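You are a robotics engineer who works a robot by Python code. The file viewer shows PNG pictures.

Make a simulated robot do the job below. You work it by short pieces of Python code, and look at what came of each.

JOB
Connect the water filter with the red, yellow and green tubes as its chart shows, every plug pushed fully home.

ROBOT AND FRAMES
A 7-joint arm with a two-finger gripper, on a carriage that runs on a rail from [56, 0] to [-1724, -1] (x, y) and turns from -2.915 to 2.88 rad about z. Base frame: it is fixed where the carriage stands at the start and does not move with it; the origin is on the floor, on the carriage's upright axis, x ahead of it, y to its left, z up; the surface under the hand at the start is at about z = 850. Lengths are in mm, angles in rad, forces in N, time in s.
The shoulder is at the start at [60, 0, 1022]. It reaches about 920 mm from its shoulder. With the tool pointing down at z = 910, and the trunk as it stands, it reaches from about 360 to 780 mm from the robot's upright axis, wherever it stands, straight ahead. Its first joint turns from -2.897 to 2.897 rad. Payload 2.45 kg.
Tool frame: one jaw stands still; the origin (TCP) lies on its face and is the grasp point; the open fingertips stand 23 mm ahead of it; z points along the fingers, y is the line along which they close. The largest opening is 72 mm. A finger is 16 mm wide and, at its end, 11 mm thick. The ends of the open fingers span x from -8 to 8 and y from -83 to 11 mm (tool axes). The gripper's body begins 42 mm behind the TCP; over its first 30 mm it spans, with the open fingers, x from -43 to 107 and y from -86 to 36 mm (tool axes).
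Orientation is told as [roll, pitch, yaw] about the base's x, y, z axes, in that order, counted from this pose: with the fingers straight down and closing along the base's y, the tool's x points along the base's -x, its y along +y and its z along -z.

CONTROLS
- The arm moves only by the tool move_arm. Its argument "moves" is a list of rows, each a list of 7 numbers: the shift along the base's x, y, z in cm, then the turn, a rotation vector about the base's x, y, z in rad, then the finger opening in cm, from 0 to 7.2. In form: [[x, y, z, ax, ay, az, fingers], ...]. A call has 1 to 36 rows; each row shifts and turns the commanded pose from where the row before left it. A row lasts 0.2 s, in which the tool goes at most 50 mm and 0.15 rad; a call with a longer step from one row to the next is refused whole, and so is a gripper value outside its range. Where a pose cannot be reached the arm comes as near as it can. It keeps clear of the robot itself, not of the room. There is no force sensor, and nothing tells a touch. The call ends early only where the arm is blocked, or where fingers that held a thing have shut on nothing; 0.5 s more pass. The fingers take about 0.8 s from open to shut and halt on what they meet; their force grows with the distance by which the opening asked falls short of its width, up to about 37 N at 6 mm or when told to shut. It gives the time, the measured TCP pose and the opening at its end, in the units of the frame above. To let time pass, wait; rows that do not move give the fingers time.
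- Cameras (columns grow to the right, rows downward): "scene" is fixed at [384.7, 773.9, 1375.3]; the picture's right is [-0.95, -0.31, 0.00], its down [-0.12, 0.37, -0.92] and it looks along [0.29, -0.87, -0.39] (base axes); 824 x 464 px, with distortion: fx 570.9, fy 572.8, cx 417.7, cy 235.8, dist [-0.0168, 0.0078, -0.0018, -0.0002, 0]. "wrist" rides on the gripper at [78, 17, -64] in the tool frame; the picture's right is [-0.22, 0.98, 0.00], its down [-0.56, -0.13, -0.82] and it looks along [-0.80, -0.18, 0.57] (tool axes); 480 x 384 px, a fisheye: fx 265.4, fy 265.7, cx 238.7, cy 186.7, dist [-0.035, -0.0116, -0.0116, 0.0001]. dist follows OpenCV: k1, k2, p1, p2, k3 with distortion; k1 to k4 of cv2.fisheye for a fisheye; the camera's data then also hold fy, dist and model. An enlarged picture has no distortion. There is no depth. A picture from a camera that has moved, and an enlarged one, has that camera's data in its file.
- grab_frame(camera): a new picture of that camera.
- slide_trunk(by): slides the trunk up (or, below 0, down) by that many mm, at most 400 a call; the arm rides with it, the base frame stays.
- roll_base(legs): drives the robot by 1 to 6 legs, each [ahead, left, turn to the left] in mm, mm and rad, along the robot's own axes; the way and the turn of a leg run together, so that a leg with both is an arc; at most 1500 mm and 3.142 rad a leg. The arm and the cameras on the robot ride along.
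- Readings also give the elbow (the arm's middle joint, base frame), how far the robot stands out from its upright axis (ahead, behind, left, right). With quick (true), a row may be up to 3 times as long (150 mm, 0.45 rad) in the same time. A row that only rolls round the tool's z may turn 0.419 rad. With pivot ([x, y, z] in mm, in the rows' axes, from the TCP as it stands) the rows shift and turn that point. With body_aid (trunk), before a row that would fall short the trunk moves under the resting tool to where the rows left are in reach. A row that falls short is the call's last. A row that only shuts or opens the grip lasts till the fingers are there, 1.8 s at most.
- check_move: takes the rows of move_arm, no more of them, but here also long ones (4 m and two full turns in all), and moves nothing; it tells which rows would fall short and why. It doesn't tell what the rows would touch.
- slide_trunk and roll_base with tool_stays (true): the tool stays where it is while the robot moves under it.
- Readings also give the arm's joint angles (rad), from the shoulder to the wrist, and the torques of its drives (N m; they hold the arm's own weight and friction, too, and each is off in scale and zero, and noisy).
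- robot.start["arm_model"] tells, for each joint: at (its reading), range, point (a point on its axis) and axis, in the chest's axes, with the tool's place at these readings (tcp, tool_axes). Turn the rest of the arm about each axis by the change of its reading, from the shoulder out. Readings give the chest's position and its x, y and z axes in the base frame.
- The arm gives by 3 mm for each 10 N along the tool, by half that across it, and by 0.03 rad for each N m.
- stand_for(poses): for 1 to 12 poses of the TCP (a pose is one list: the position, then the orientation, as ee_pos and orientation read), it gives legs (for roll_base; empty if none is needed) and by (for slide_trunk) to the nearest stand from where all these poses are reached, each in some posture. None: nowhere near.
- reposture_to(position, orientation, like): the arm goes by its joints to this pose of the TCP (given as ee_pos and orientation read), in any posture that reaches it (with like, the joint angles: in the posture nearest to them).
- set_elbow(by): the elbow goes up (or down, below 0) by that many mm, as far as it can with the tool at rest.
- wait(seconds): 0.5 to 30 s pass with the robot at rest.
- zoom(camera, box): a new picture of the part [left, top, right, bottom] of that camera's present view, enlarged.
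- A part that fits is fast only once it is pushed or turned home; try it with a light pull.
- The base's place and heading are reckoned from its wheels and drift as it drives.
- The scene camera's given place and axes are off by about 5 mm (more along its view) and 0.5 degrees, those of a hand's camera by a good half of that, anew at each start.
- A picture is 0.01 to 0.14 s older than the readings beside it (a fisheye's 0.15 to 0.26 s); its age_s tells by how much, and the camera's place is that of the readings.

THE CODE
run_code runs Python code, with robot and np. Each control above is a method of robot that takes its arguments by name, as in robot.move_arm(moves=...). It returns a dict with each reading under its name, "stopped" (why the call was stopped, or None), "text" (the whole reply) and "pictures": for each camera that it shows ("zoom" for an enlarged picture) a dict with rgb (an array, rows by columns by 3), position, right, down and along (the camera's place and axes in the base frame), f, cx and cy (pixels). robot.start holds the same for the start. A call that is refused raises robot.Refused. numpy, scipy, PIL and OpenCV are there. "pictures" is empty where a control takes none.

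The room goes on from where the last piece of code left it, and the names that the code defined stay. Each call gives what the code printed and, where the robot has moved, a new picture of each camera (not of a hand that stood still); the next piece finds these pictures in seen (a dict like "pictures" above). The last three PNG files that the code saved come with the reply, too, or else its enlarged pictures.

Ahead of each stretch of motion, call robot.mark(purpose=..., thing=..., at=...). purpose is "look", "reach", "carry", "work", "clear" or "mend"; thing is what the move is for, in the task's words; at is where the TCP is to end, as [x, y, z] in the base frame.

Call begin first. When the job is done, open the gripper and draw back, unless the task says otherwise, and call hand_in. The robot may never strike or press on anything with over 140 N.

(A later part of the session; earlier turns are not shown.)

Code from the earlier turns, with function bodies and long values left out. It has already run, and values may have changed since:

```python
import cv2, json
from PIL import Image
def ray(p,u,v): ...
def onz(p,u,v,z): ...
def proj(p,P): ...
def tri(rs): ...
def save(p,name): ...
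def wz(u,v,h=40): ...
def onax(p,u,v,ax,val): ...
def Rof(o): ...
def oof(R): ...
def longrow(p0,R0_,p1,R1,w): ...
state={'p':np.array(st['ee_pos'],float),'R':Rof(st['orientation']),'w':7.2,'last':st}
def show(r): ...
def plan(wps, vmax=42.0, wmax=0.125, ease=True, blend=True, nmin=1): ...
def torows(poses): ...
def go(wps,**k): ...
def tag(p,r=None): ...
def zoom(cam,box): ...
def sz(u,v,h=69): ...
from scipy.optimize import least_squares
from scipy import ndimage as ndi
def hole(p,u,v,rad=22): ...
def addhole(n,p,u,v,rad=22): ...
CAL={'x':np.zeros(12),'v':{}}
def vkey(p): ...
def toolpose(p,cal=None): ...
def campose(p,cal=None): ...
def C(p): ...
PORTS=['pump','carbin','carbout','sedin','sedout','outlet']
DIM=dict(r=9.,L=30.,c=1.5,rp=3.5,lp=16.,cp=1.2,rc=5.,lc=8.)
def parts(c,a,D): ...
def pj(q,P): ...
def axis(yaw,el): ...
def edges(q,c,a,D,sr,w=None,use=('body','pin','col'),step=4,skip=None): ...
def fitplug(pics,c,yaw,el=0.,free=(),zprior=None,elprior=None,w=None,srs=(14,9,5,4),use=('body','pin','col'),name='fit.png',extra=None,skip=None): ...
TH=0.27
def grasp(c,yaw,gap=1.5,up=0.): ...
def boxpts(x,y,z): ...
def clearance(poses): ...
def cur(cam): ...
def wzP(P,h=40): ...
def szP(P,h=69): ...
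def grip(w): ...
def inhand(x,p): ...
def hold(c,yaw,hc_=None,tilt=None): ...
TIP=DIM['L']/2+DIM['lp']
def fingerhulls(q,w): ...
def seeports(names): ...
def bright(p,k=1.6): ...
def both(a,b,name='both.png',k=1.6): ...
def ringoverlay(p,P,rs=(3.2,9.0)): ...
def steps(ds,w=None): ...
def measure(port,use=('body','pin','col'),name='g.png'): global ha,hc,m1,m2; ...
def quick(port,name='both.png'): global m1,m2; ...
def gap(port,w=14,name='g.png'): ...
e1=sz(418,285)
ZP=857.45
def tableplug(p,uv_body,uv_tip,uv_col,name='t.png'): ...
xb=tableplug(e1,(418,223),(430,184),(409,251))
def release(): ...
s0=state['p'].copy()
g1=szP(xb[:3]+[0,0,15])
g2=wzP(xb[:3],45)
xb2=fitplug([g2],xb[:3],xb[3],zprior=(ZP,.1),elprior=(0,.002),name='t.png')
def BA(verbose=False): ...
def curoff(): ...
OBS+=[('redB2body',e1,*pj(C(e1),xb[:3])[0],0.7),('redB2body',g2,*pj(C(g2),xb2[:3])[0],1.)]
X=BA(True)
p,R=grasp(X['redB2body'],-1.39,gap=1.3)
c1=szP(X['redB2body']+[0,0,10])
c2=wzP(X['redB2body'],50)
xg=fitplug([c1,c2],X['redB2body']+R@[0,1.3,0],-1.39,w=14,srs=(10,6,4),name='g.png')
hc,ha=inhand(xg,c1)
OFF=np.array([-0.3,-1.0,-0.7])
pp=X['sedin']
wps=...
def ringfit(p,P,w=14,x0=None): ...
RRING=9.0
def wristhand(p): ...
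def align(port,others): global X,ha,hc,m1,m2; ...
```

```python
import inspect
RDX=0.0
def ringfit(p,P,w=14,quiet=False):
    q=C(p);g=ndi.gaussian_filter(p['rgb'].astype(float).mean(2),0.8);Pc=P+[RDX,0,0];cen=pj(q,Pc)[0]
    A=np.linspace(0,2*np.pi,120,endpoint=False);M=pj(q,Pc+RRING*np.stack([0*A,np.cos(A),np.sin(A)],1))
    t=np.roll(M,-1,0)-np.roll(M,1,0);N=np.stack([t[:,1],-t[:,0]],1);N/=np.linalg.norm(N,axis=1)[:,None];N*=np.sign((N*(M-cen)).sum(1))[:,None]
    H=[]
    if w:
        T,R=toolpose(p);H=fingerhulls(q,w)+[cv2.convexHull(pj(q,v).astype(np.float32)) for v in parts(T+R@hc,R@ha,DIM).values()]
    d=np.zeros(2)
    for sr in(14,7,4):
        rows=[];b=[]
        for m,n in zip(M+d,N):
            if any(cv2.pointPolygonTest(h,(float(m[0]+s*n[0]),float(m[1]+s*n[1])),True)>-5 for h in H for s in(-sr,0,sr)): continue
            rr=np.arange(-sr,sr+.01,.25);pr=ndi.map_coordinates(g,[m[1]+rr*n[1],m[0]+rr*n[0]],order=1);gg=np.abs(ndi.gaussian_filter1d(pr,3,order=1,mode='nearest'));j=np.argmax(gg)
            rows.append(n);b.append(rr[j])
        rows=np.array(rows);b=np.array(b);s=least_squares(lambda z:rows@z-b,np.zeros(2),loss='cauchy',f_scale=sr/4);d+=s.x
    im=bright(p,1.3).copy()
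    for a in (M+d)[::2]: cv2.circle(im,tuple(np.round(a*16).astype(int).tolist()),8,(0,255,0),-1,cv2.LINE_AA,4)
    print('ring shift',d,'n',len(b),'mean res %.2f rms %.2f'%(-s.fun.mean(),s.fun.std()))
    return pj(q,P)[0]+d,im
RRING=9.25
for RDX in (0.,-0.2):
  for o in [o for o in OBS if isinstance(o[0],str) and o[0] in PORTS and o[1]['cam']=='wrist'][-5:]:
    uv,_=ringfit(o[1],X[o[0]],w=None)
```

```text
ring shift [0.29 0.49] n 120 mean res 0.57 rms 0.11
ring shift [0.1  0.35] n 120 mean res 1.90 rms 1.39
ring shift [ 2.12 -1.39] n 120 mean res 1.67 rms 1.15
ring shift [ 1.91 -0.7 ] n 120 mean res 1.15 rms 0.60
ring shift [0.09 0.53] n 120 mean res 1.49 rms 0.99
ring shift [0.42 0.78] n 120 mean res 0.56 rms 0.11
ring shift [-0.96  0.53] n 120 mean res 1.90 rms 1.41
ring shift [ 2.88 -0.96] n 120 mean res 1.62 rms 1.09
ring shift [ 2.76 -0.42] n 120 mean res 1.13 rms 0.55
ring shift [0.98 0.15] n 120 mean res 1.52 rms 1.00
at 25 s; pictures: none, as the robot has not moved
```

```python
RRING=9.5;RDX=0.1
for o in [o for o in OBS if isinstance(o[0],str) and o[0] in PORTS and o[1]['cam']=='wrist'][-5:]:
    uv,_=ringfit(o[1],X[o[0]],w=None)
d,a=align('sedin',['sedout','outlet','carbout'])
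```

```text
ring shift [0.23 0.39] n 120 mean res 0.00 rms 0.02
ring shift [-1.25 -0.3 ] n 120 mean res 0.40 rms 0.16
ring shift [ 0.95 -0.07] n 120 mean res 0.23 rms 0.12
ring shift [ 1.09 -0.03] n 120 mean res 0.24 rms 0.06
ring shift [ 0.5  -0.25] n 120 mean res 0.36 rms 0.13
plug [788.97 -23.24 894.7 ] yaw -0.011 el 0.006 {} rms 0.69 [115]
in hand [-1.47 -7.15 18.02] axis [-0.9644, -0.0096, 0.2642] tilt 0.267
plug [788.69 -23.2  894.4 ] yaw -0.011 el 0.005 {} rms 0.63 [45]
ring shift [2.61 9.32] n 21 mean res -0.00 rms 0.09
sedout 260.4 248.4 diam px 61.0
   predicted 259.3067523799372 240.80988872236006
outlet 293.1 231.6 diam px 31.3
   predicted 294.84644246594496 228.68632490908462
carbout 197.9 272.9 diam px 57.2
   predicted 196.0244373642101 263.1890504286574
cost 15.7 n 165 cal [-1.85  3.18 -2.92  3.73 -3.51 -0.92  3.07  1.55 -0.99  3.86  1.31  1.42]
  last view [782.7 -16.2 911.7] [-0.15 -0.05 -0.75 -0.97  0.4   1.94]
   {'pump': [820.77, 224.54, 894.47], 'carbin': [820.79, 127.55, 894.55], 'carbout': [820.81, 67.52, 894.6], 'sedin': [820.79, -22.68, 894.54], 'sedout': [820.8, -82.72, 894.53], 'outlet': [820.81, -183.9, 894.51]} plug z 857.16
TIP-PORT [-4.66 -0.85 -0.45] yaw -0.0088 el 0.0052
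offset true-cmd [-0.3  -1.51 -1.01]
at 25 s; pictures: sh.png, ports.png, align.png
```

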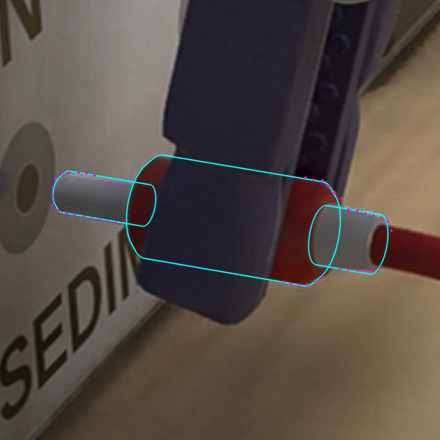

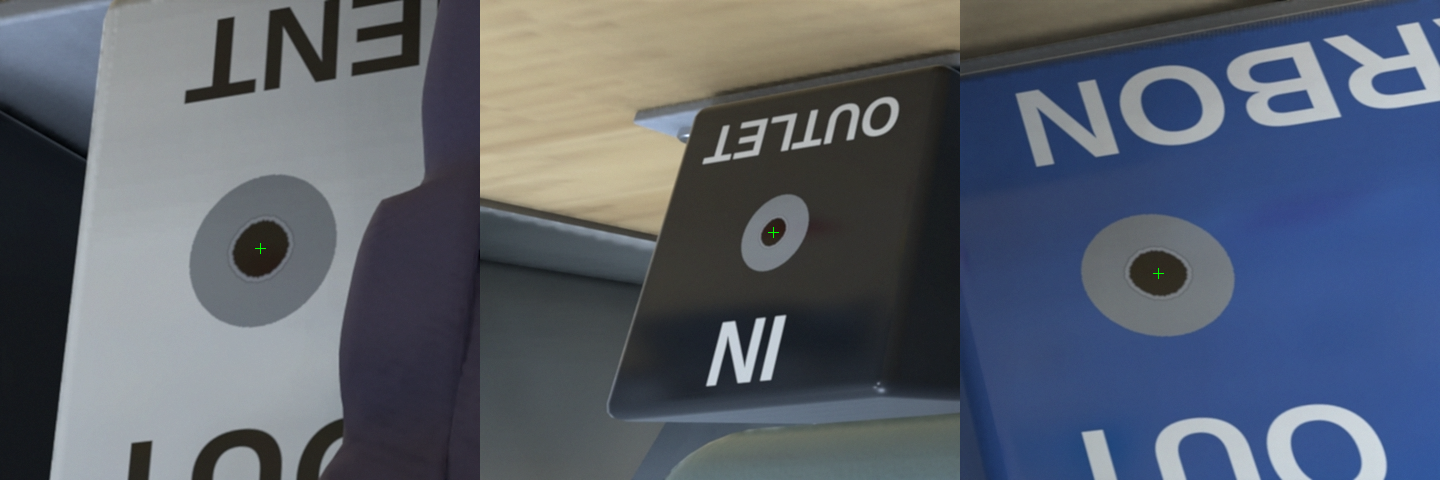

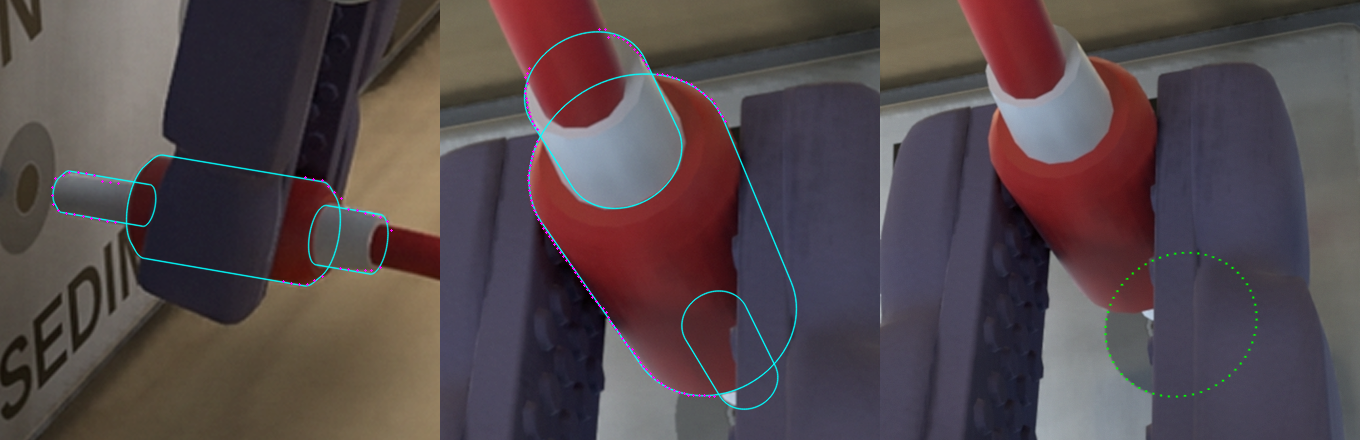

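```python
def push(port,d,a,label,over=4.0):
    L=-d[0]+DIM['lp']+0.2+over;dy=-d[1]+0.4*TIP*a[1];dz=-d[2]+0.4*TIP*a[2]
    robot.mark(purpose='work',thing='push '+label+' home',at=(state['p']+[L-over,dy,dz]).tolist())
    rest=L-2-2.5-2.5-2-1.5
    r=steps([[2,dy,dz],[2.5,0,0],[2.5,0,0]]+[[rest/3,0,0]]*3+[[2,0,0],[1.5,0,0]]);return r
r=push('sedin',d,a,'red plug in SEDIMENT IN');gap('sedin')
```

```text
stopped None | t 27.0 pos [800.8, -13.6, 913.8] ori [0.007, -0.263, -0.005] w 13.2
   q [0.201, 0.972, 0.354, 1.19, -0.641, 0.906, -0.01] tau [-2.65, -31.0, 3.83, -12.22, -0.53, -2.72, -0.2] chest [49.2, -0.1, 1022.6]
   cmd [805.36 -13.99 912.46] err [-4.56  0.39  1.34]
plug [807.43 -22.68 894.54] yaw 0.003 el 0.001 {} rms 0.52 [36]
gap -0.28
at 27 s; pictures: scene, wrist, both.png, g.png
```

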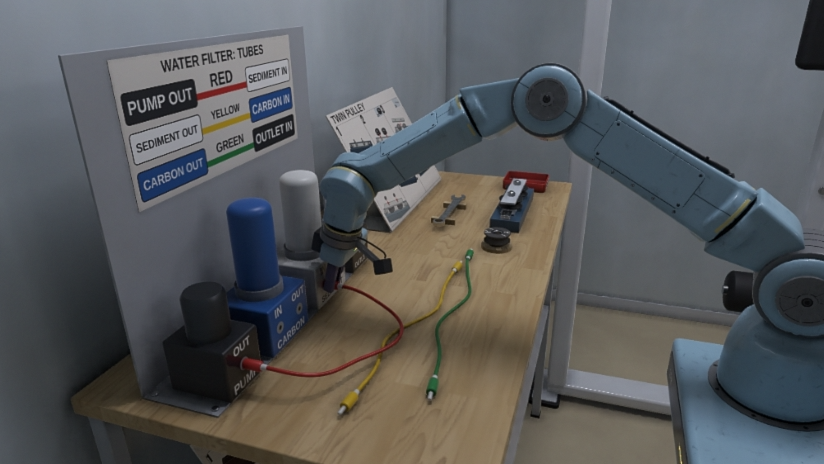

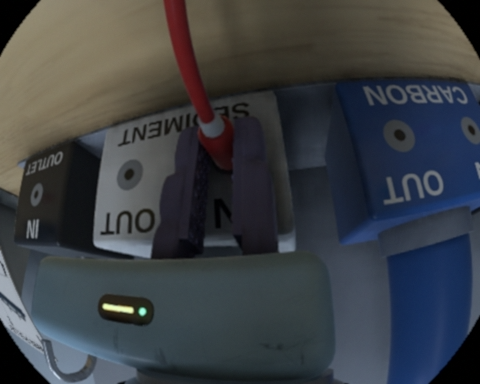

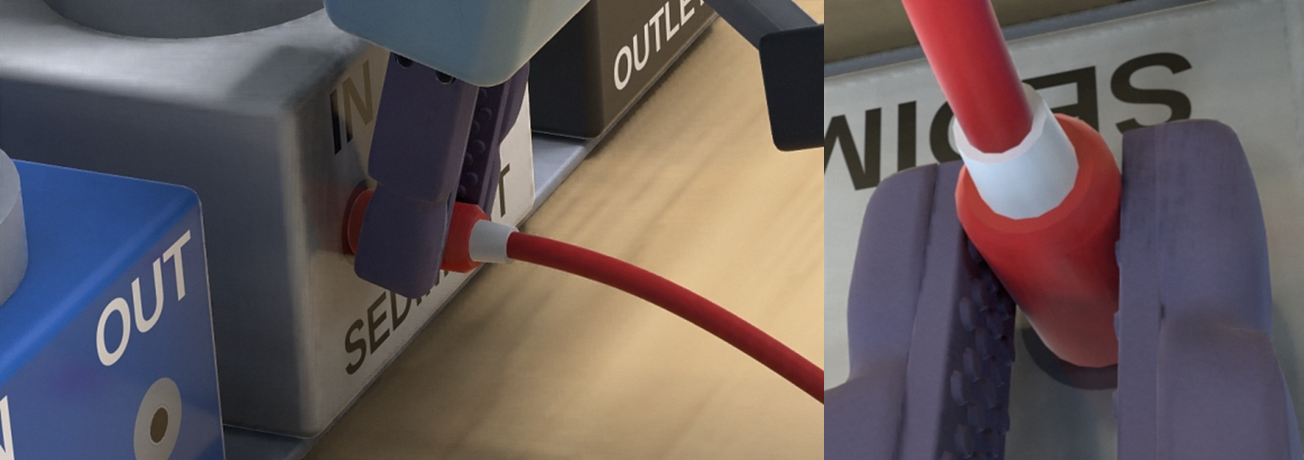

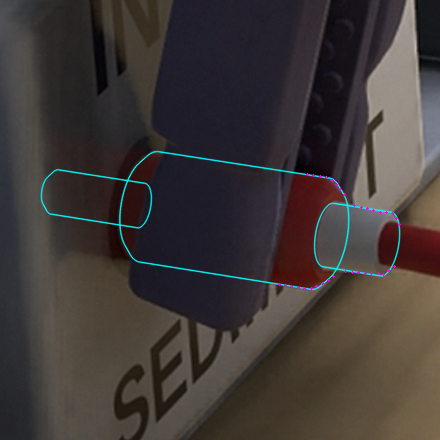

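```python
def tug(port,label):
    robot.mark(purpose='work',thing='light pull on '+label,at=(state['p']+[-4,0,0]).tolist())
    r=steps([[-3.5,0,0],[-2,0,0]]);return gap(port,name='/tmp/x.jpg')
tug('sedin','red plug in SEDIMENT IN')
e2=sz(365,375);save(e2,'e2.png');e3=zoom('scene',[230,240,500,420]);save(e3,'e3.png')
```

```text
stopped None | t 27.7 pos [800.6, -13.7, 913.4] ori [0.007, -0.275, -0.002] w 13.2
   q [0.202, 0.962, 0.354, 1.213, -0.639, 0.878, 0.002] tau [-1.96, -29.71, 3.84, -6.61, 0.15, -0.03, -0.07] chest [50.9, 0.2, 1021.8]
   cmd [799.86 -13.99 912.46] err [0.74 0.29 0.94]
plug [807.35 -22.67 894.51] yaw 0.002 el 0.003 {} rms 0.78 [36]
gap -0.21
at 28 s; pictures: scene, wrist, both.png, e2.png, e3.png
```

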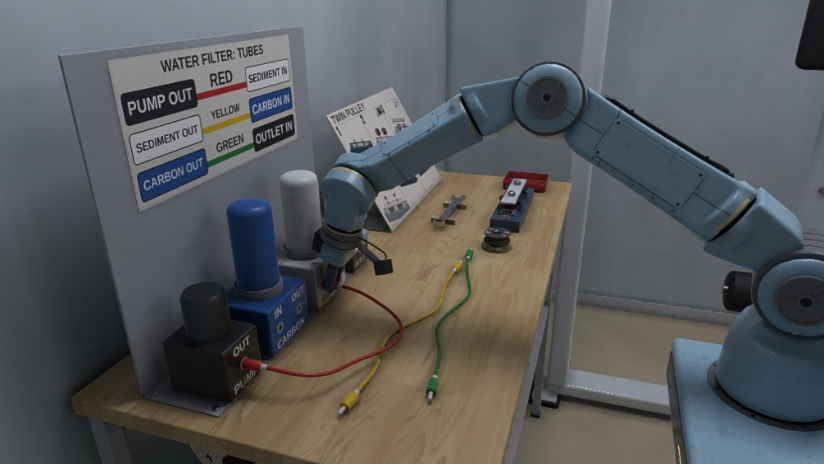

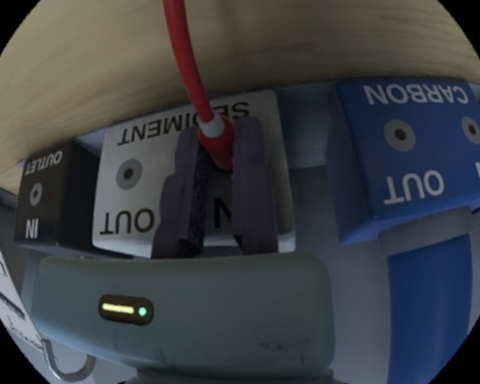

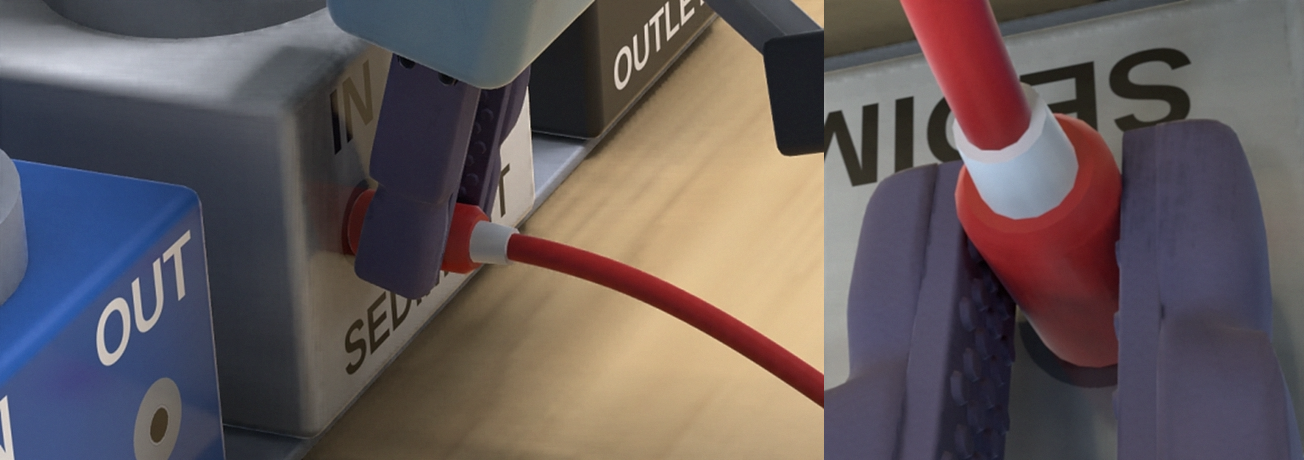

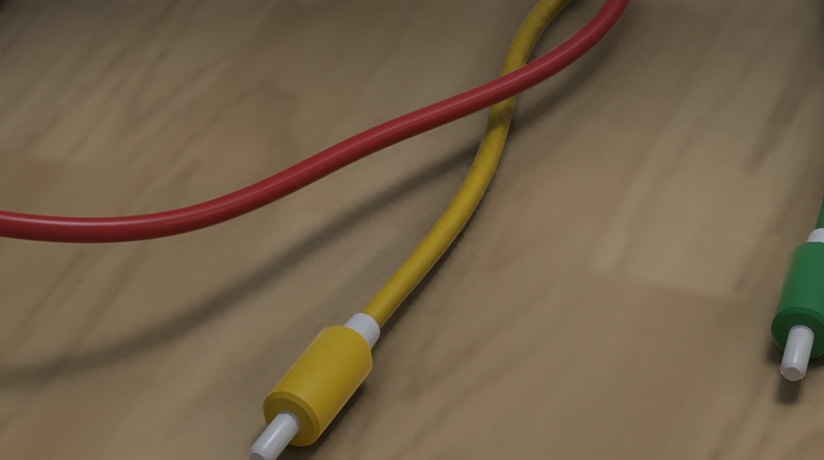

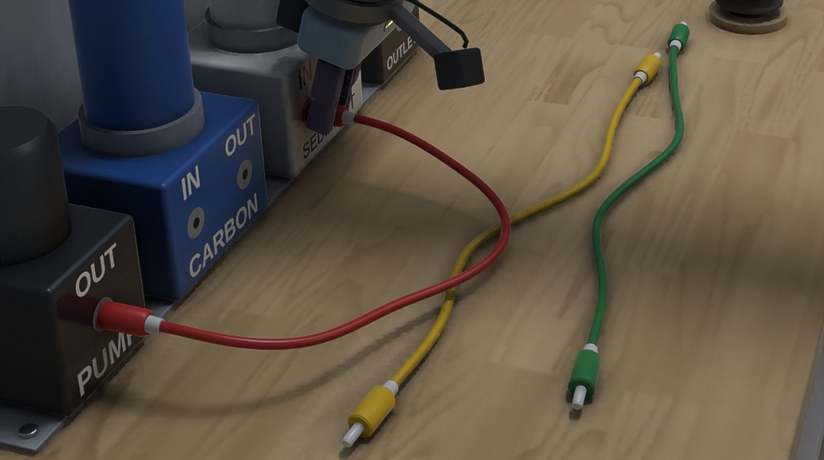

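```python
q=C(e3)
for uv in [(170,327),(220,340),(270,345),(320,338),(370,317),(420,296),(455,283),(495,255),(506,228),(490,195),(440,157),(380,125)]:
    print(uv,[np.round(onz(q,*uv,z)[:2]).tolist() for z in (865,875,885,895)])
print('shadow',[np.round(onz(q,*uv,850)[:2]).tolist() for uv in [(170,407),(230,410),(290,395),(350,355),(400,325),(460,300),(495,275)]])
e2=sz(352,398)
xa=fitplug([e2],X['yelAbody'],1.49,zprior=(857.2,.1),elprior=(0,.002),srs=(8,5,4),name='t.png');print(X['yelAbody'])
```

```text
(170, 327) [[805.0, 189.0], [796.0, 201.0], [788.0, 213.0], [780.0, 224.0]]
(220, 340) [[771.0, 191.0], [764.0, 203.0], [756.0, 214.0], [748.0, 226.0]]
(270, 345) [[742.0, 187.0], [735.0, 198.0], [728.0, 210.0], [721.0, 222.0]]
(320, 338) [[718.0, 172.0], [711.0, 184.0], [705.0, 196.0], [698.0, 208.0]]
(370, 317) [[699.0, 146.0], [693.0, 158.0], [687.0, 171.0], [681.0, 183.0]]
(420, 296) [[680.0, 118.0], [674.0, 131.0], [668.0, 144.0], [662.0, 157.0]]
(455, 283) [[665.0, 99.0], [659.0, 112.0], [654.0, 126.0], [648.0, 139.0]]
(495, 255) [[652.0, 64.0], [647.0, 78.0], [642.0, 92.0], [636.0, 106.0]]
(506, 228) [[656.0, 33.0], [650.0, 48.0], [645.0, 62.0], [640.0, 77.0]]
(490, 195) [[679.0, -2.0], [674.0, 14.0], [668.0, 29.0], [662.0, 44.0]]
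(440, 157) [[730.0, -38.0], [723.0, -22.0], [716.0, -6.0], [709.0, 10.0]]
(380, 125) [[789.0, -68.0], [781.0, -51.0], [773.0, -35.0], [765.0, -18.0]]
shadow [[779.0, 235.0], [746.0, 227.0], [721.0, 206.0], [705.0, 164.0], [688.0, 129.0], [664.0, 95.0], [653.0, 63.0]]
plug [668.51 212.25 857.2 ] yaw 1.484 el -0.000 {} rms 0.37 [106]
[668.46 212.27 857.18]
at 28 s; pictures: t.png
```

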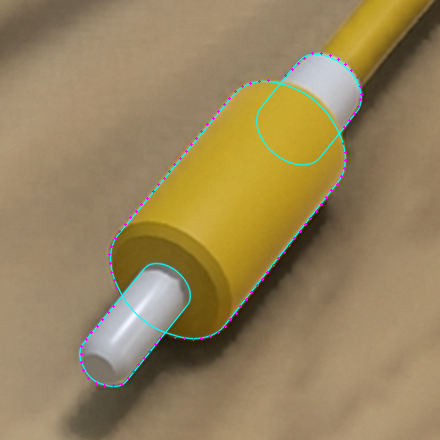

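```python
ZP=857.2;OFF=np.array([-0.5,-1.0,-0.6])
r=release()
p,R=grasp(xa[:3],1.486,gap=4,up=25)
robot.mark(purpose='reach',thing='yellow tube, plug for CARBON IN',at=grasp(xa[:3],1.486)[0].tolist())
s0=state['p'].copy()
wps=[(s0+[-12,0,30],state['R'],2.7),(s0+[-50,30,58],Rof([0,-TH,0.2]),2.7),(p+[5,-25,48],Rof([0,-TH,1.486-0.15]),2.2),(p-OFF,R,2.2)]
print(clearance(plan(wps,vmax=8,wmax=.03)[3:]))
r=go(wps,vmax=36,wmax=.135)
def pregrasp(name,ps,xs,ports=()):
    global X,g1,g2
    g1=szP(xs[:3]+[0,0,15]);g2=wzP(xs[:3],45)
    x2=fitplug([g2],xs[:3],xs[3],zprior=(ZP,.1),elprior=(0,.002),name='t.png')
    OBS.extend([(name,ps,*pj(C(ps),xs[:3])[0],0.7),(name,g2,*pj(C(g2),x2[:3])[0],1.)])
    if ports: seeports(ports)
    X=BA(True);print(X[name]);save(bright(g1,1.3),'g1.png');return x2
x2=pregrasp('yelA2body',e2,xa);OFF=curoff()
```

```text
stopped None | t 28.6 pos [800.9, -11.9, 912.1] ori [0.0, -0.266, -0.002] w 27.2
   q [0.194, 0.965, 0.351, 1.204, -0.642, 0.894, 0.0] tau [-1.36, -29.9, 2.89, -7.45, -0.09, -0.47, -0.05] chest [49.1, -0.0, 1023.1]
   cmd [801.06 -10.99 912.46] err [-0.16 -0.91 -0.36]
13.5
stopped None | t 31.8 pos [656.0, 206.7, 900.0] ori [-0.003, -0.267, 1.486] w 21.0
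   q [0.195, 0.942, 0.805, 1.592, -0.799, 0.873, -0.983] tau [-0.58, -26.72, 6.92, -6.16, 0.11, -0.33, -0.11] chest [49.3, -0.1, 1022.8]
   rows 14 cmd [657.06 207.26 900.82] err [-1.06 -0.56 -0.82] rot err mrad [-3.23 -2.63 -0.8 ]
plug [666.5  211.51 857.2 ] yaw 1.501 el -0.000 {} rms 1.06 [50]
cost 18.3 n 176 cal [-2.8   3.   -2.91  3.69 -3.32  0.1   3.09  1.39 -1.01  3.76  1.67  0.7 ]
  last view [656.  206.7 900. ] [ 1.15  0.02  0.42  0.02 -0.29 -0.03]
   {'pump': [820.44, 224.61, 894.28], 'carbin': [820.55, 127.6, 894.38], 'carbout': [820.63, 67.57, 894.41], 'sedin': [820.7, -22.67, 894.36], 'sedout': [820.77, -82.73, 894.35], 'outlet': [820.88, -183.95, 894.34]} plug z 857.01
[668.05 212.2  857.01]
offset true-cmd [ 0.1  -0.53 -0.4 ]
at 32 s; pictures: scene, wrist, t.png, g1.png
```

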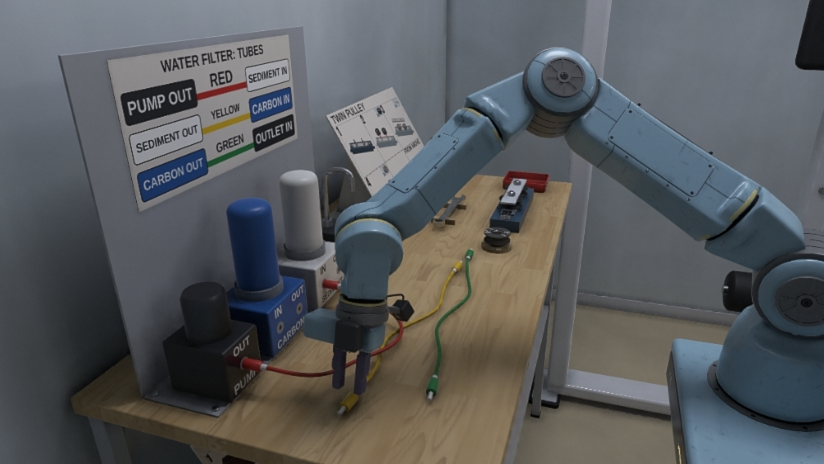

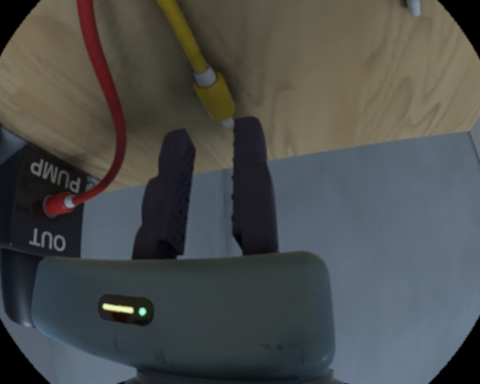

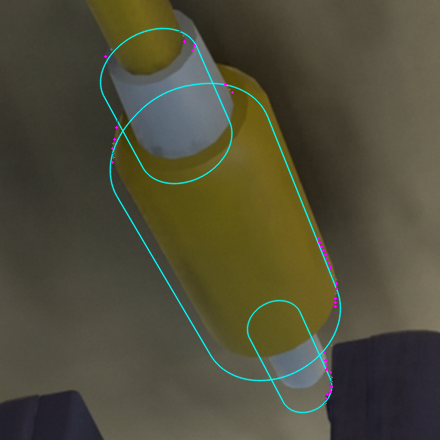

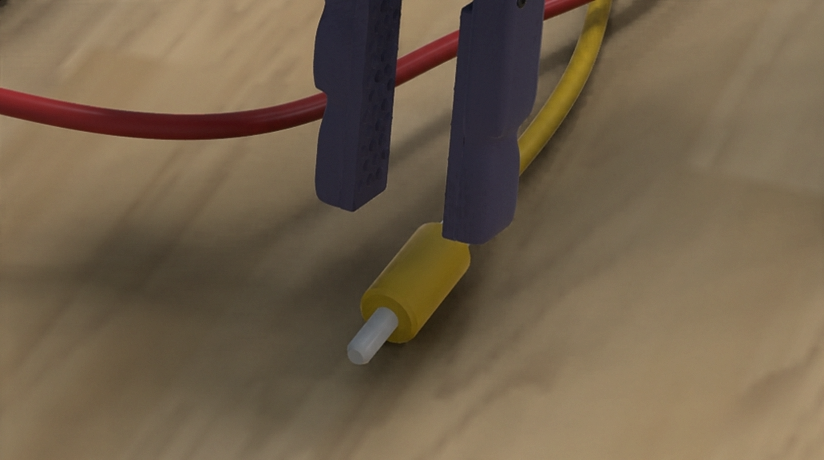

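```python
OBS=[o for o in OBS if not(isinstance(o[0],str) and o[0]=='yelA2body')];X=BA()
def pregrasp(name,ps,xs,ports=()):
    global X,g1,g2
    g1=szP(xs[:3]+[0,0,15]);g2=wzP(xs[:3],45)
    x2=fitplug([g2],xs[:3],xs[3],zprior=(ZP,.1),elprior=(0,.002),srs=(30,22,14,9,5,4),name='t.png')
    OBS.extend([(name,ps,*pj(C(ps),xs[:3])[0],0.7),(name,g2,*pj(C(g2),x2[:3])[0],1.)])
    if ports: seeports(ports)
    X=BA(True);print(X[name]);im=bright(g1,1.3).copy();T,R=toolpose(g1)
    for a in pj(C(g1),T+np.array([(-8,.3,23),(8,.3,23),(-8,11,23),(8,11,23)])@R.T): cv2.circle(im,tuple(np.round(a*16).astype(int).tolist()),20,(0,255,0),-1,cv2.LINE_AA,4)
    save(im,'g1.png');return x2
x2=pregrasp('yelA2body',e2,xa);OFF=curoff()
```

```text
cost 15.7 n 165 cal [-1.85  3.18 -2.92  3.73 -3.51 -0.92  3.07  1.55 -0.99  3.86  1.31  1.42]
  last view [782.7 -16.2 911.7] [-0.15 -0.05 -0.75 -0.97  0.4   1.94]
   {'pump': [820.77, 224.54, 894.47], 'carbin': [820.79, 127.55, 894.55], 'carbout': [820.81, 67.52, 894.6], 'sedin': [820.79, -22.68, 894.54], 'sedout': [820.8, -82.72, 894.53], 'outlet': [820.81, -183.9, 894.51]} plug z 857.16
plug [665.48 210.27 857.17] yaw 1.505 el -0.000 {} rms 1.31 [164]
cost 21.5 n 176 cal [-2.95  2.9  -2.93  3.73 -3.24  0.29  3.05  1.33 -0.99  3.76  1.82  0.6 ]
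  last view [656.  206.7 900. ] [ 1.82  0.26  0.92  0.11 -0.37 -0.02]
   {'pump': [820.39, 224.55, 894.15], 'carbin': [820.52, 127.54, 894.26], 'carbout': [820.61, 67.5, 894.29], 'sedin': [820.7, -22.74, 894.24], 'sedout': [820.78, -82.8, 894.22], 'outlet': [820.91, -184.03, 894.21]} plug z 856.85
[668.04 211.98 856.8 ]
offset true-cmd [ 0.76 -0.29  0.1 ]
at 32 s; pictures: t.png, g1.png
```

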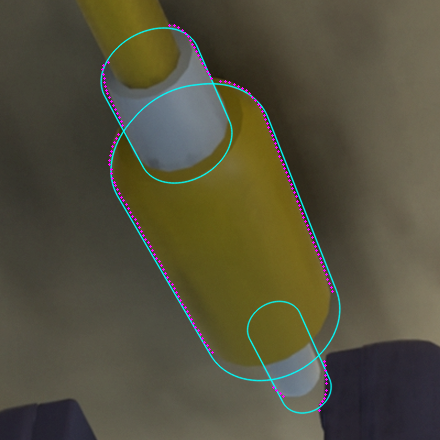

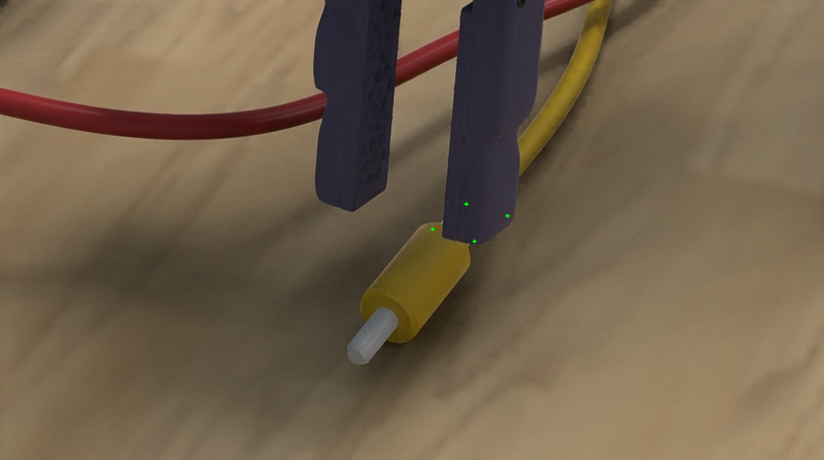

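```python
OBS=[o for o in OBS if not(isinstance(o[0],str) and o[0]=='yelA2body')];X=BA()
xs_=fitplug([g1],xa[:3],xa[3],zprior=(ZP,.1),elprior=(0,.002),w=21,srs=(8,5,4),name='t.png')
def overlay(p,x,k=1.5):
    q=C(p);im=bright(p,k).copy()
    for v in parts(x[:3],axis(x[3],x[4]),DIM).values(): cv2.polylines(im,[np.round(cv2.convexHull(pj(q,v).astype(np.float32))*16).astype(np.int32)],True,(0,255,255),1,cv2.LINE_AA,4)
    T,R=toolpose(p)
    for a in pj(q,T+np.array([(-8,.3,23),(8,.3,23),(-8,11,23),(8,11,23)])@R.T): cv2.circle(im,tuple(np.round(a*16).astype(int).tolist()),20,(0,255,0),-1,cv2.LINE_AA,4)
    return im
g3=wzP(X['pump']-[14,0,0])
save(np.hstack([overlay(g2,xa),overlay(g3,np.r_[X['pump']-[13.45,0,0],0,0])]),'o1.png');save(overlay(g1,xa),'o2.png')
print(g2['T'],g2['position'],C(g2)['position'],g2['age_s'])
```

```text
cost 15.7 n 165 cal [-1.85  3.18 -2.92  3.73 -3.51 -0.92  3.07  1.55 -0.99  3.86  1.31  1.42]
  last view [782.7 -16.2 911.7] [-0.15 -0.05 -0.75 -0.97  0.4   1.94]
   {'pump': [820.77, 224.54, 894.47], 'carbin': [820.79, 127.55, 894.55], 'carbout': [820.81, 67.52, 894.6], 'sedin': [820.79, -22.68, 894.54], 'sedout': [820.8, -82.72, 894.53], 'outlet': [820.81, -183.9, 894.51]} plug z 857.16
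plug [668.67 212.4  857.2 ] yaw 1.494 el -0.000 {} rms 0.48 [88]
[656.  206.7 900. ] [632.3 116.3 940.8] [628.75 113.27 941.53] 0.235
at 32 s; pictures: t.png, o1.png, o2.png
```

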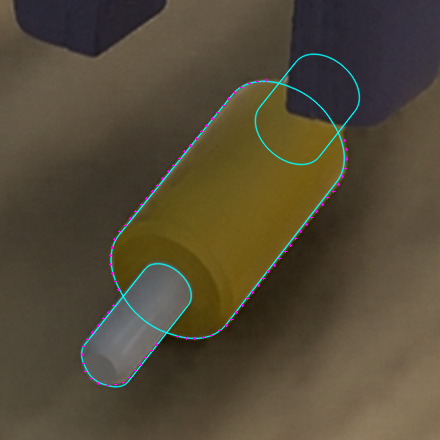

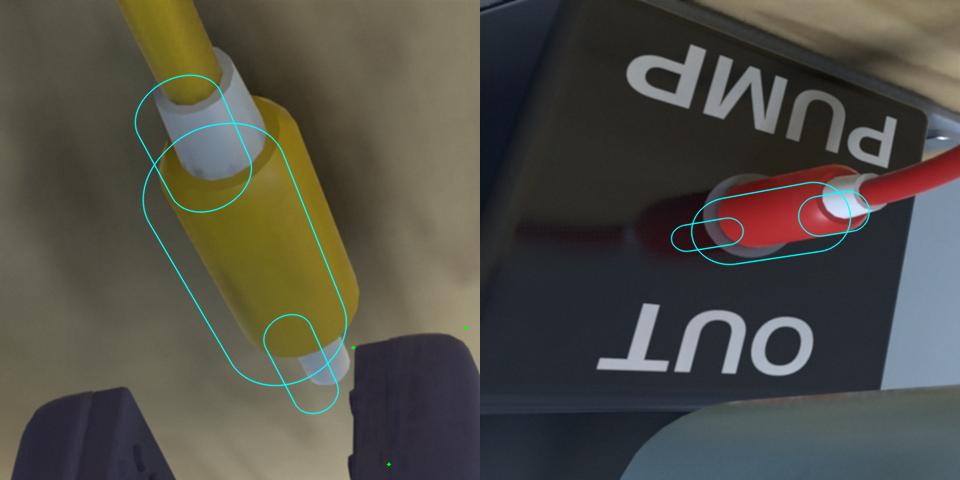

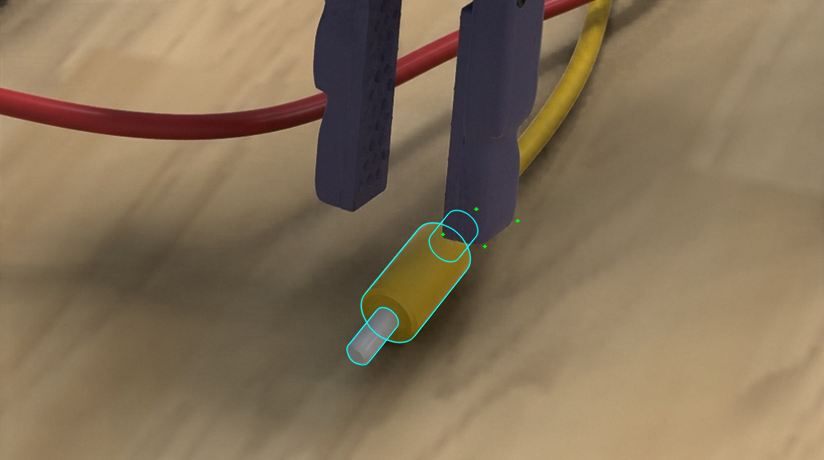

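```python
def settle():
    r=robot.wait(seconds=0.5);state['last']=r;show(r);return r
settle()
g2=wzP(xa[:3],45);g3=wzP(X['pump']-[14,0,0])
save(np.hstack([overlay(g2,xa),overlay(g3,np.r_[X['pump']-[13.45,0,0],0,0])]),'o1.png')
```

```text
stopped None | t 32.3 pos [656.4, 207.5, 900.8] ori [-0.002, -0.269, 1.485] w 21.0
   q [0.195, 0.942, 0.806, 1.592, -0.799, 0.873, -0.981] tau [-1.29, -26.35, 6.53, -5.88, 0.05, -0.46, -0.06] chest [49.2, -0.0, 1022.8]
at 32 s; pictures: scene, wrist, o1.png
```

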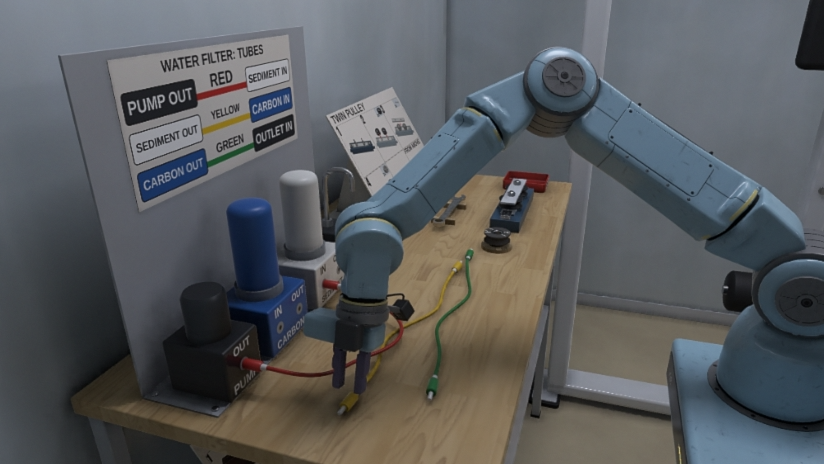

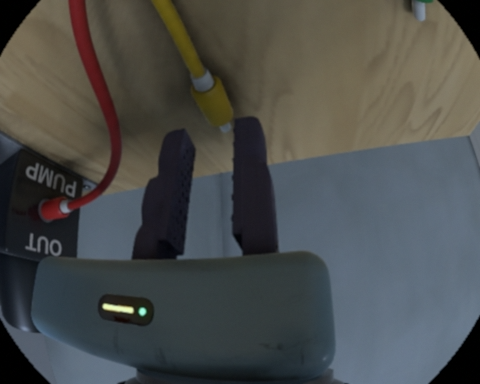

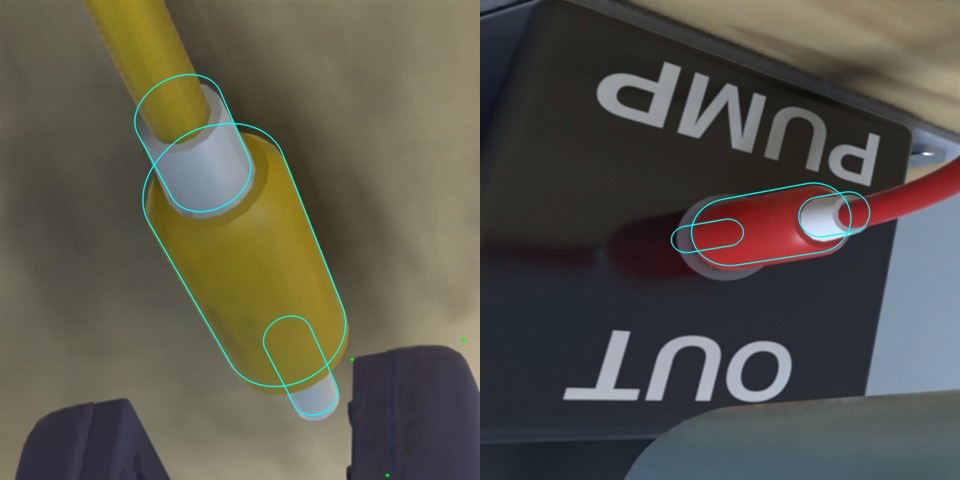

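```python
STALE=set(list(CAL['v'].keys())[1:])
def BA(verbose=False):
    names=sorted({o[0] for o in OBS if isinstance(o[0],str)});vs=list(dict.fromkeys(vkey(o[1]) for o in OBS if o[1]['cam']=='wrist' or not isinstance(o[0],str)))
    X0=np.array([tri([ray(C(o[1]),o[2],o[3]) for o in OBS if isinstance(o[0],str) and o[0]==n])[0] for n in names])
    def un(x): return {'x':x[:12],'v':{k:x[12+6*i:18+6*i] for i,k in enumerate(vs)}},dict(zip(names,x[12+6*len(vs):].reshape(-1,3)))
    def res(x):
        cal,X=un(x);out=[];cache={}
        for n,p,u,v,s in OBS:
            key=(p['cam'],vkey(p))
            if key not in cache: cache[key]=(campose(p,cal),toolpose(p,cal))
            (o,R),(T,Rt)=cache[key]
            if not isinstance(n,str) and p['cam']=='scene' and key[1] in STALE: T,Rt,s=p['T'],p['Rt'],max(s,2.5)
            P=X[n] if isinstance(n,str) else T+Rt@np.array(n)
            c=R.T@(P-o);out+=[(p['f']*c[0]/c[2]+p['cx']-u)/s,(p['f']*c[1]/c[2]+p['cy']-v)/s]
        out+=list(x[:12]/np.array([5,5,5,8,8,8,2.5,2.5,2.5,5,5,5]))
        for k in vs: out+=list(cal['v'][k]/np.array([.6,.6,.6,1.6,1.6,1.6])/(2 if k in STALE else 1))
        Pp=np.array([X[n] for n in PORTS]);z=Pp[:,2];out+=list((z-z.mean())/0.15)
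        out+=list((Pp[:,0]-np.polyval(np.polyfit(Pp[:,1],Pp[:,0],1),Pp[:,1]))/0.05)
        z=np.array([X[n][2] for n in names if 'body' in n]);out+=list((z-z.mean())/0.2)
        return np.array(out)
    s=least_squares(res,np.concatenate([CAL['x']]+[CAL['v'].get(k,np.zeros(6)) for k in vs]+[X0.ravel()]),loss='soft_l1',f_scale=2,max_nfev=12)
    cal,X=un(s.x);CAL.update(cal)
    print('cost %.1f'%s.cost,'n',len(s.fun),'cal',cal['x']);print('  last view',np.array(vs[-1]),cal['v'][vs[-1]])
    print('  ',{n:np.round(X[n],2).tolist() for n in PORTS},'plug z',np.mean([X[n][2] for n in names if 'body' in n]).round(2))
    if verbose:
        for i,o in enumerate(OBS):
            if np.abs(s.fun[2*i:2*i+2]).max()>1.5: print(o[0],o[1]['cam'],s.fun[2*i:2*i+2]*o[4])
    return X
x2=pregrasp('yelA2body',e2,xa);OFF=curoff()
assert np.abs(OFF-[-0.5,-0.7,-0.5]).max()<1.3
def take(name,yaw):
    global c1,c2,hc,ha
    p,R=grasp(X[name],yaw,gap=1.3);w=state['w']
    go([(p-OFF+R@[0,1,0]+[0,0,10],R,w),(p-OFF,R,w)],vmax=13)
    grip(0.0)
    c1=szP(X[name]+[0,0,10]);c2=wzP(X[name],50)
    hc=np.array([-1.5,-7.15,18.1]);ha=np.array([-np.cos(TH),0,np.sin(TH)]);hc,ha=wristhand(c2);save(bright(c1,1.3),'c1.png')
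take('yelA2body',1.488)
```

```text
plug [668.69 213.45 857.23] yaw 1.480 el 0.000 {} rms 0.74 [197]
cost 8.2 n 176 cal [-1.62  2.33 -2.95  3.79 -3.81 -0.7   2.88  1.36 -1.2   2.88  1.69  1.19]
  last view [656.4 207.5 900.8] [ 0.16 -0.24 -0.2  -0.08 -0.03 -0.03]
   {'pump': [820.74, 224.49, 895.14], 'carbin': [820.77, 127.64, 895.21], 'carbout': [820.79, 67.66, 895.22], 'sedin': [820.79, -22.42, 895.18], 'sedout': [820.8, -82.38, 895.17], 'outlet': [820.82, -183.29, 895.18]} plug z 857.93
[668.57 212.38 858.  ]
offset true-cmd [-0.5   0.   -0.23]
stopped None | t 33.3 pos [660.4, 206.5, 875.2] ori [-0.002, -0.269, 1.485] w 21.0
   q [0.182, 0.983, 0.778, 1.588, -0.81, 0.829, -0.965] tau [-1.34, -26.26, 6.55, -5.68, 0.08, -0.49, -0.02] chest [49.3, -0.0, 1022.8]
   rows 3 cmd [659.81 206.13 876.25] err [ 0.59  0.37 -1.05] rot err mrad [-1.16 -1.84 -3.53]
stopped None | t 34.1 pos [660.4, 206.6, 875.1] ori [-0.002, -0.269, 1.485] w 13.5
   q [0.182, 0.983, 0.778, 1.588, -0.81, 0.829, -0.965] tau [-1.2, -26.31, 6.73, -5.7, 0.08, -0.43, -0.09] chest [49.2, -0.0, 1022.8]
plug [668.08 212.04 857.9 ] yaw 1.496 el 0.000 {} rms 0.59 [110]
in hand [-1.29 -7.15 18.21] axis [-0.964, 0.0113, 0.2656] tilt 0.269
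at 34 s; pictures: scene, wrist, g1.png, wh.png, c1.png
```

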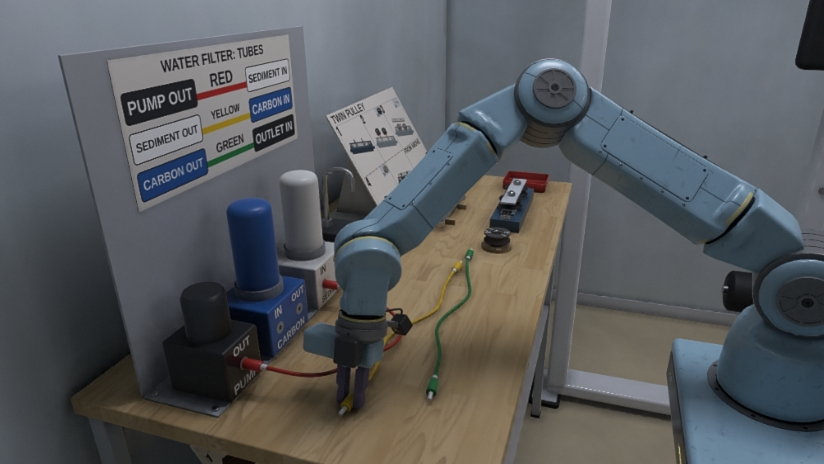

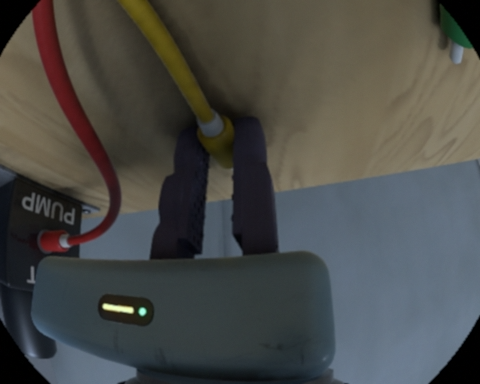

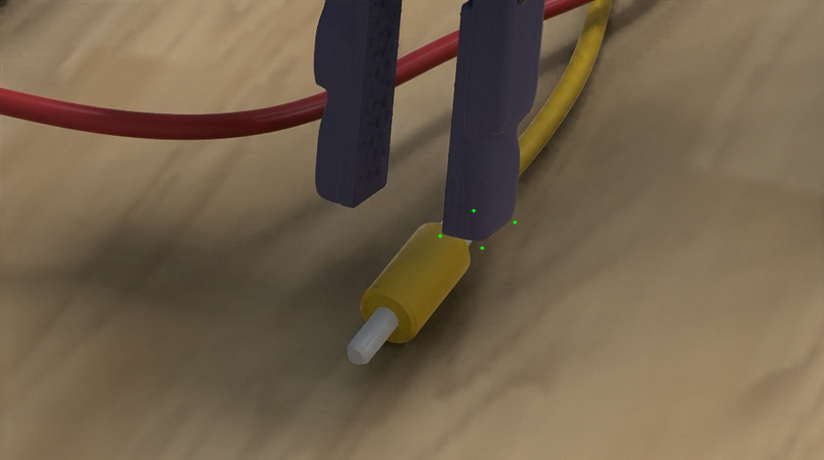

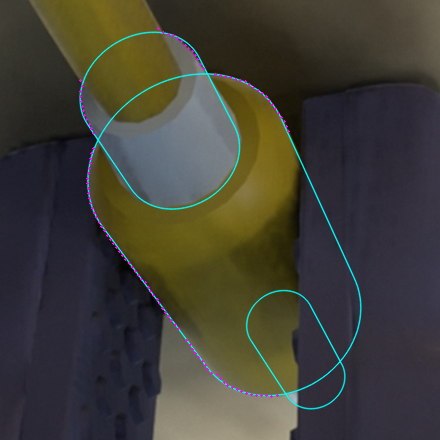

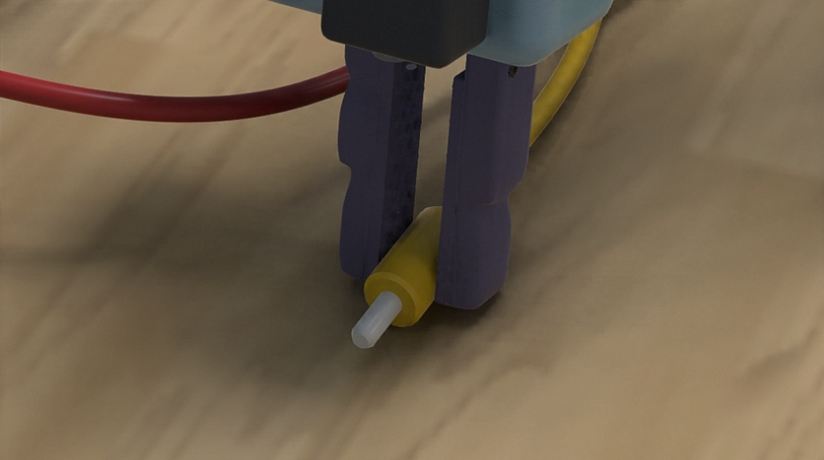

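```python
ZP=857.9;OFF=np.array([-0.3,-0.7,-0.7])
pp=X['carbin']
wps=[hold([657,206,878],1.27),hold([655,186,904],0.7),hold([690,156,918],0.25),hold([740,133,908],0.05),hold([768,pp[1],pp[2]+1],0.),hold(pp-[TIP+5,0,0],0.)]
print(clearance(plan(wps,vmax=8,wmax=.03)))
robot.mark(purpose='carry',thing='yellow tube plug to CARBON IN',at=wps[-1][0].tolist())
r=go(wps,vmax=24,wmax=0.13);settle()
d,a=align('carbin',['carbout'])
```

```text
21.5
stopped None | t 37.7 pos [781.8, 134.6, 911.5] ori [0.001, -0.269, -0.001] w 13.3
   q [-0.087, 0.941, 0.246, 1.229, -0.604, 0.878, 0.222] tau [-1.55, -30.29, 2.36, -7.7, -0.13, -0.49, -0.02] chest [49.2, -0.0, 1022.7]
   rows 16 cmd [782.67 135.49 913.11] err [-0.87 -0.89 -1.61] rot err mrad [ 0.96  1.   -0.73]
stopped None | t 38.2 pos [781.6, 134.7, 911.6] ori [0.001, -0.269, -0.001] w 13.3
   q [-0.087, 0.939, 0.246, 1.23, -0.604, 0.876, 0.222] tau [-1.36, -29.98, 2.5, -7.64, -0.12, -0.4, -0.05] chest [49.2, -0.0, 1022.7]
plug [788.04 127.56 894.09] yaw 0.008 el 0.006 {} rms 0.63 [115]
in hand [-1.56 -7.15 18.59] axis [-0.9654, 0.009, 0.2604] tilt 0.263
plug [789.2  127.51 895.14] yaw 0.009 el 0.005 {} rms 0.56 [47]
ring shift [ -4.26 -11.27] n 23 mean res 0.00 rms 0.13
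carbout 254.6 227.7 diam px 60.8
   predicted 258.82955839567666 239.69493586429715
cost 11.0 n 188 cal [-1.71  2.33 -3.14  3.65 -3.68 -0.64  2.95  1.39 -1.29  2.94  1.79  1.17]
  last view [781.6 134.7 911.6] [ 0.72  0.16  1.04 -0.16 -0.13 -0.01]
   {'pump': [820.62, 224.46, 894.97], 'carbin': [820.66, 127.58, 895.04], 'carbout': [820.68, 67.63, 895.05], 'sedin': [820.7, -22.49, 895.02], 'sedout': [820.72, -82.45, 895.0], 'outlet': [820.76, -183.41, 895.03]} plug z 857.78
TIP-PORT [-4.6   0.36  0.24] yaw 0.0082 el 0.0056
offset true-cmd [-0.35 -0.62 -0.47]
at 38 s; pictures: scene, wrist, sh.png, ports.png, align.png
```

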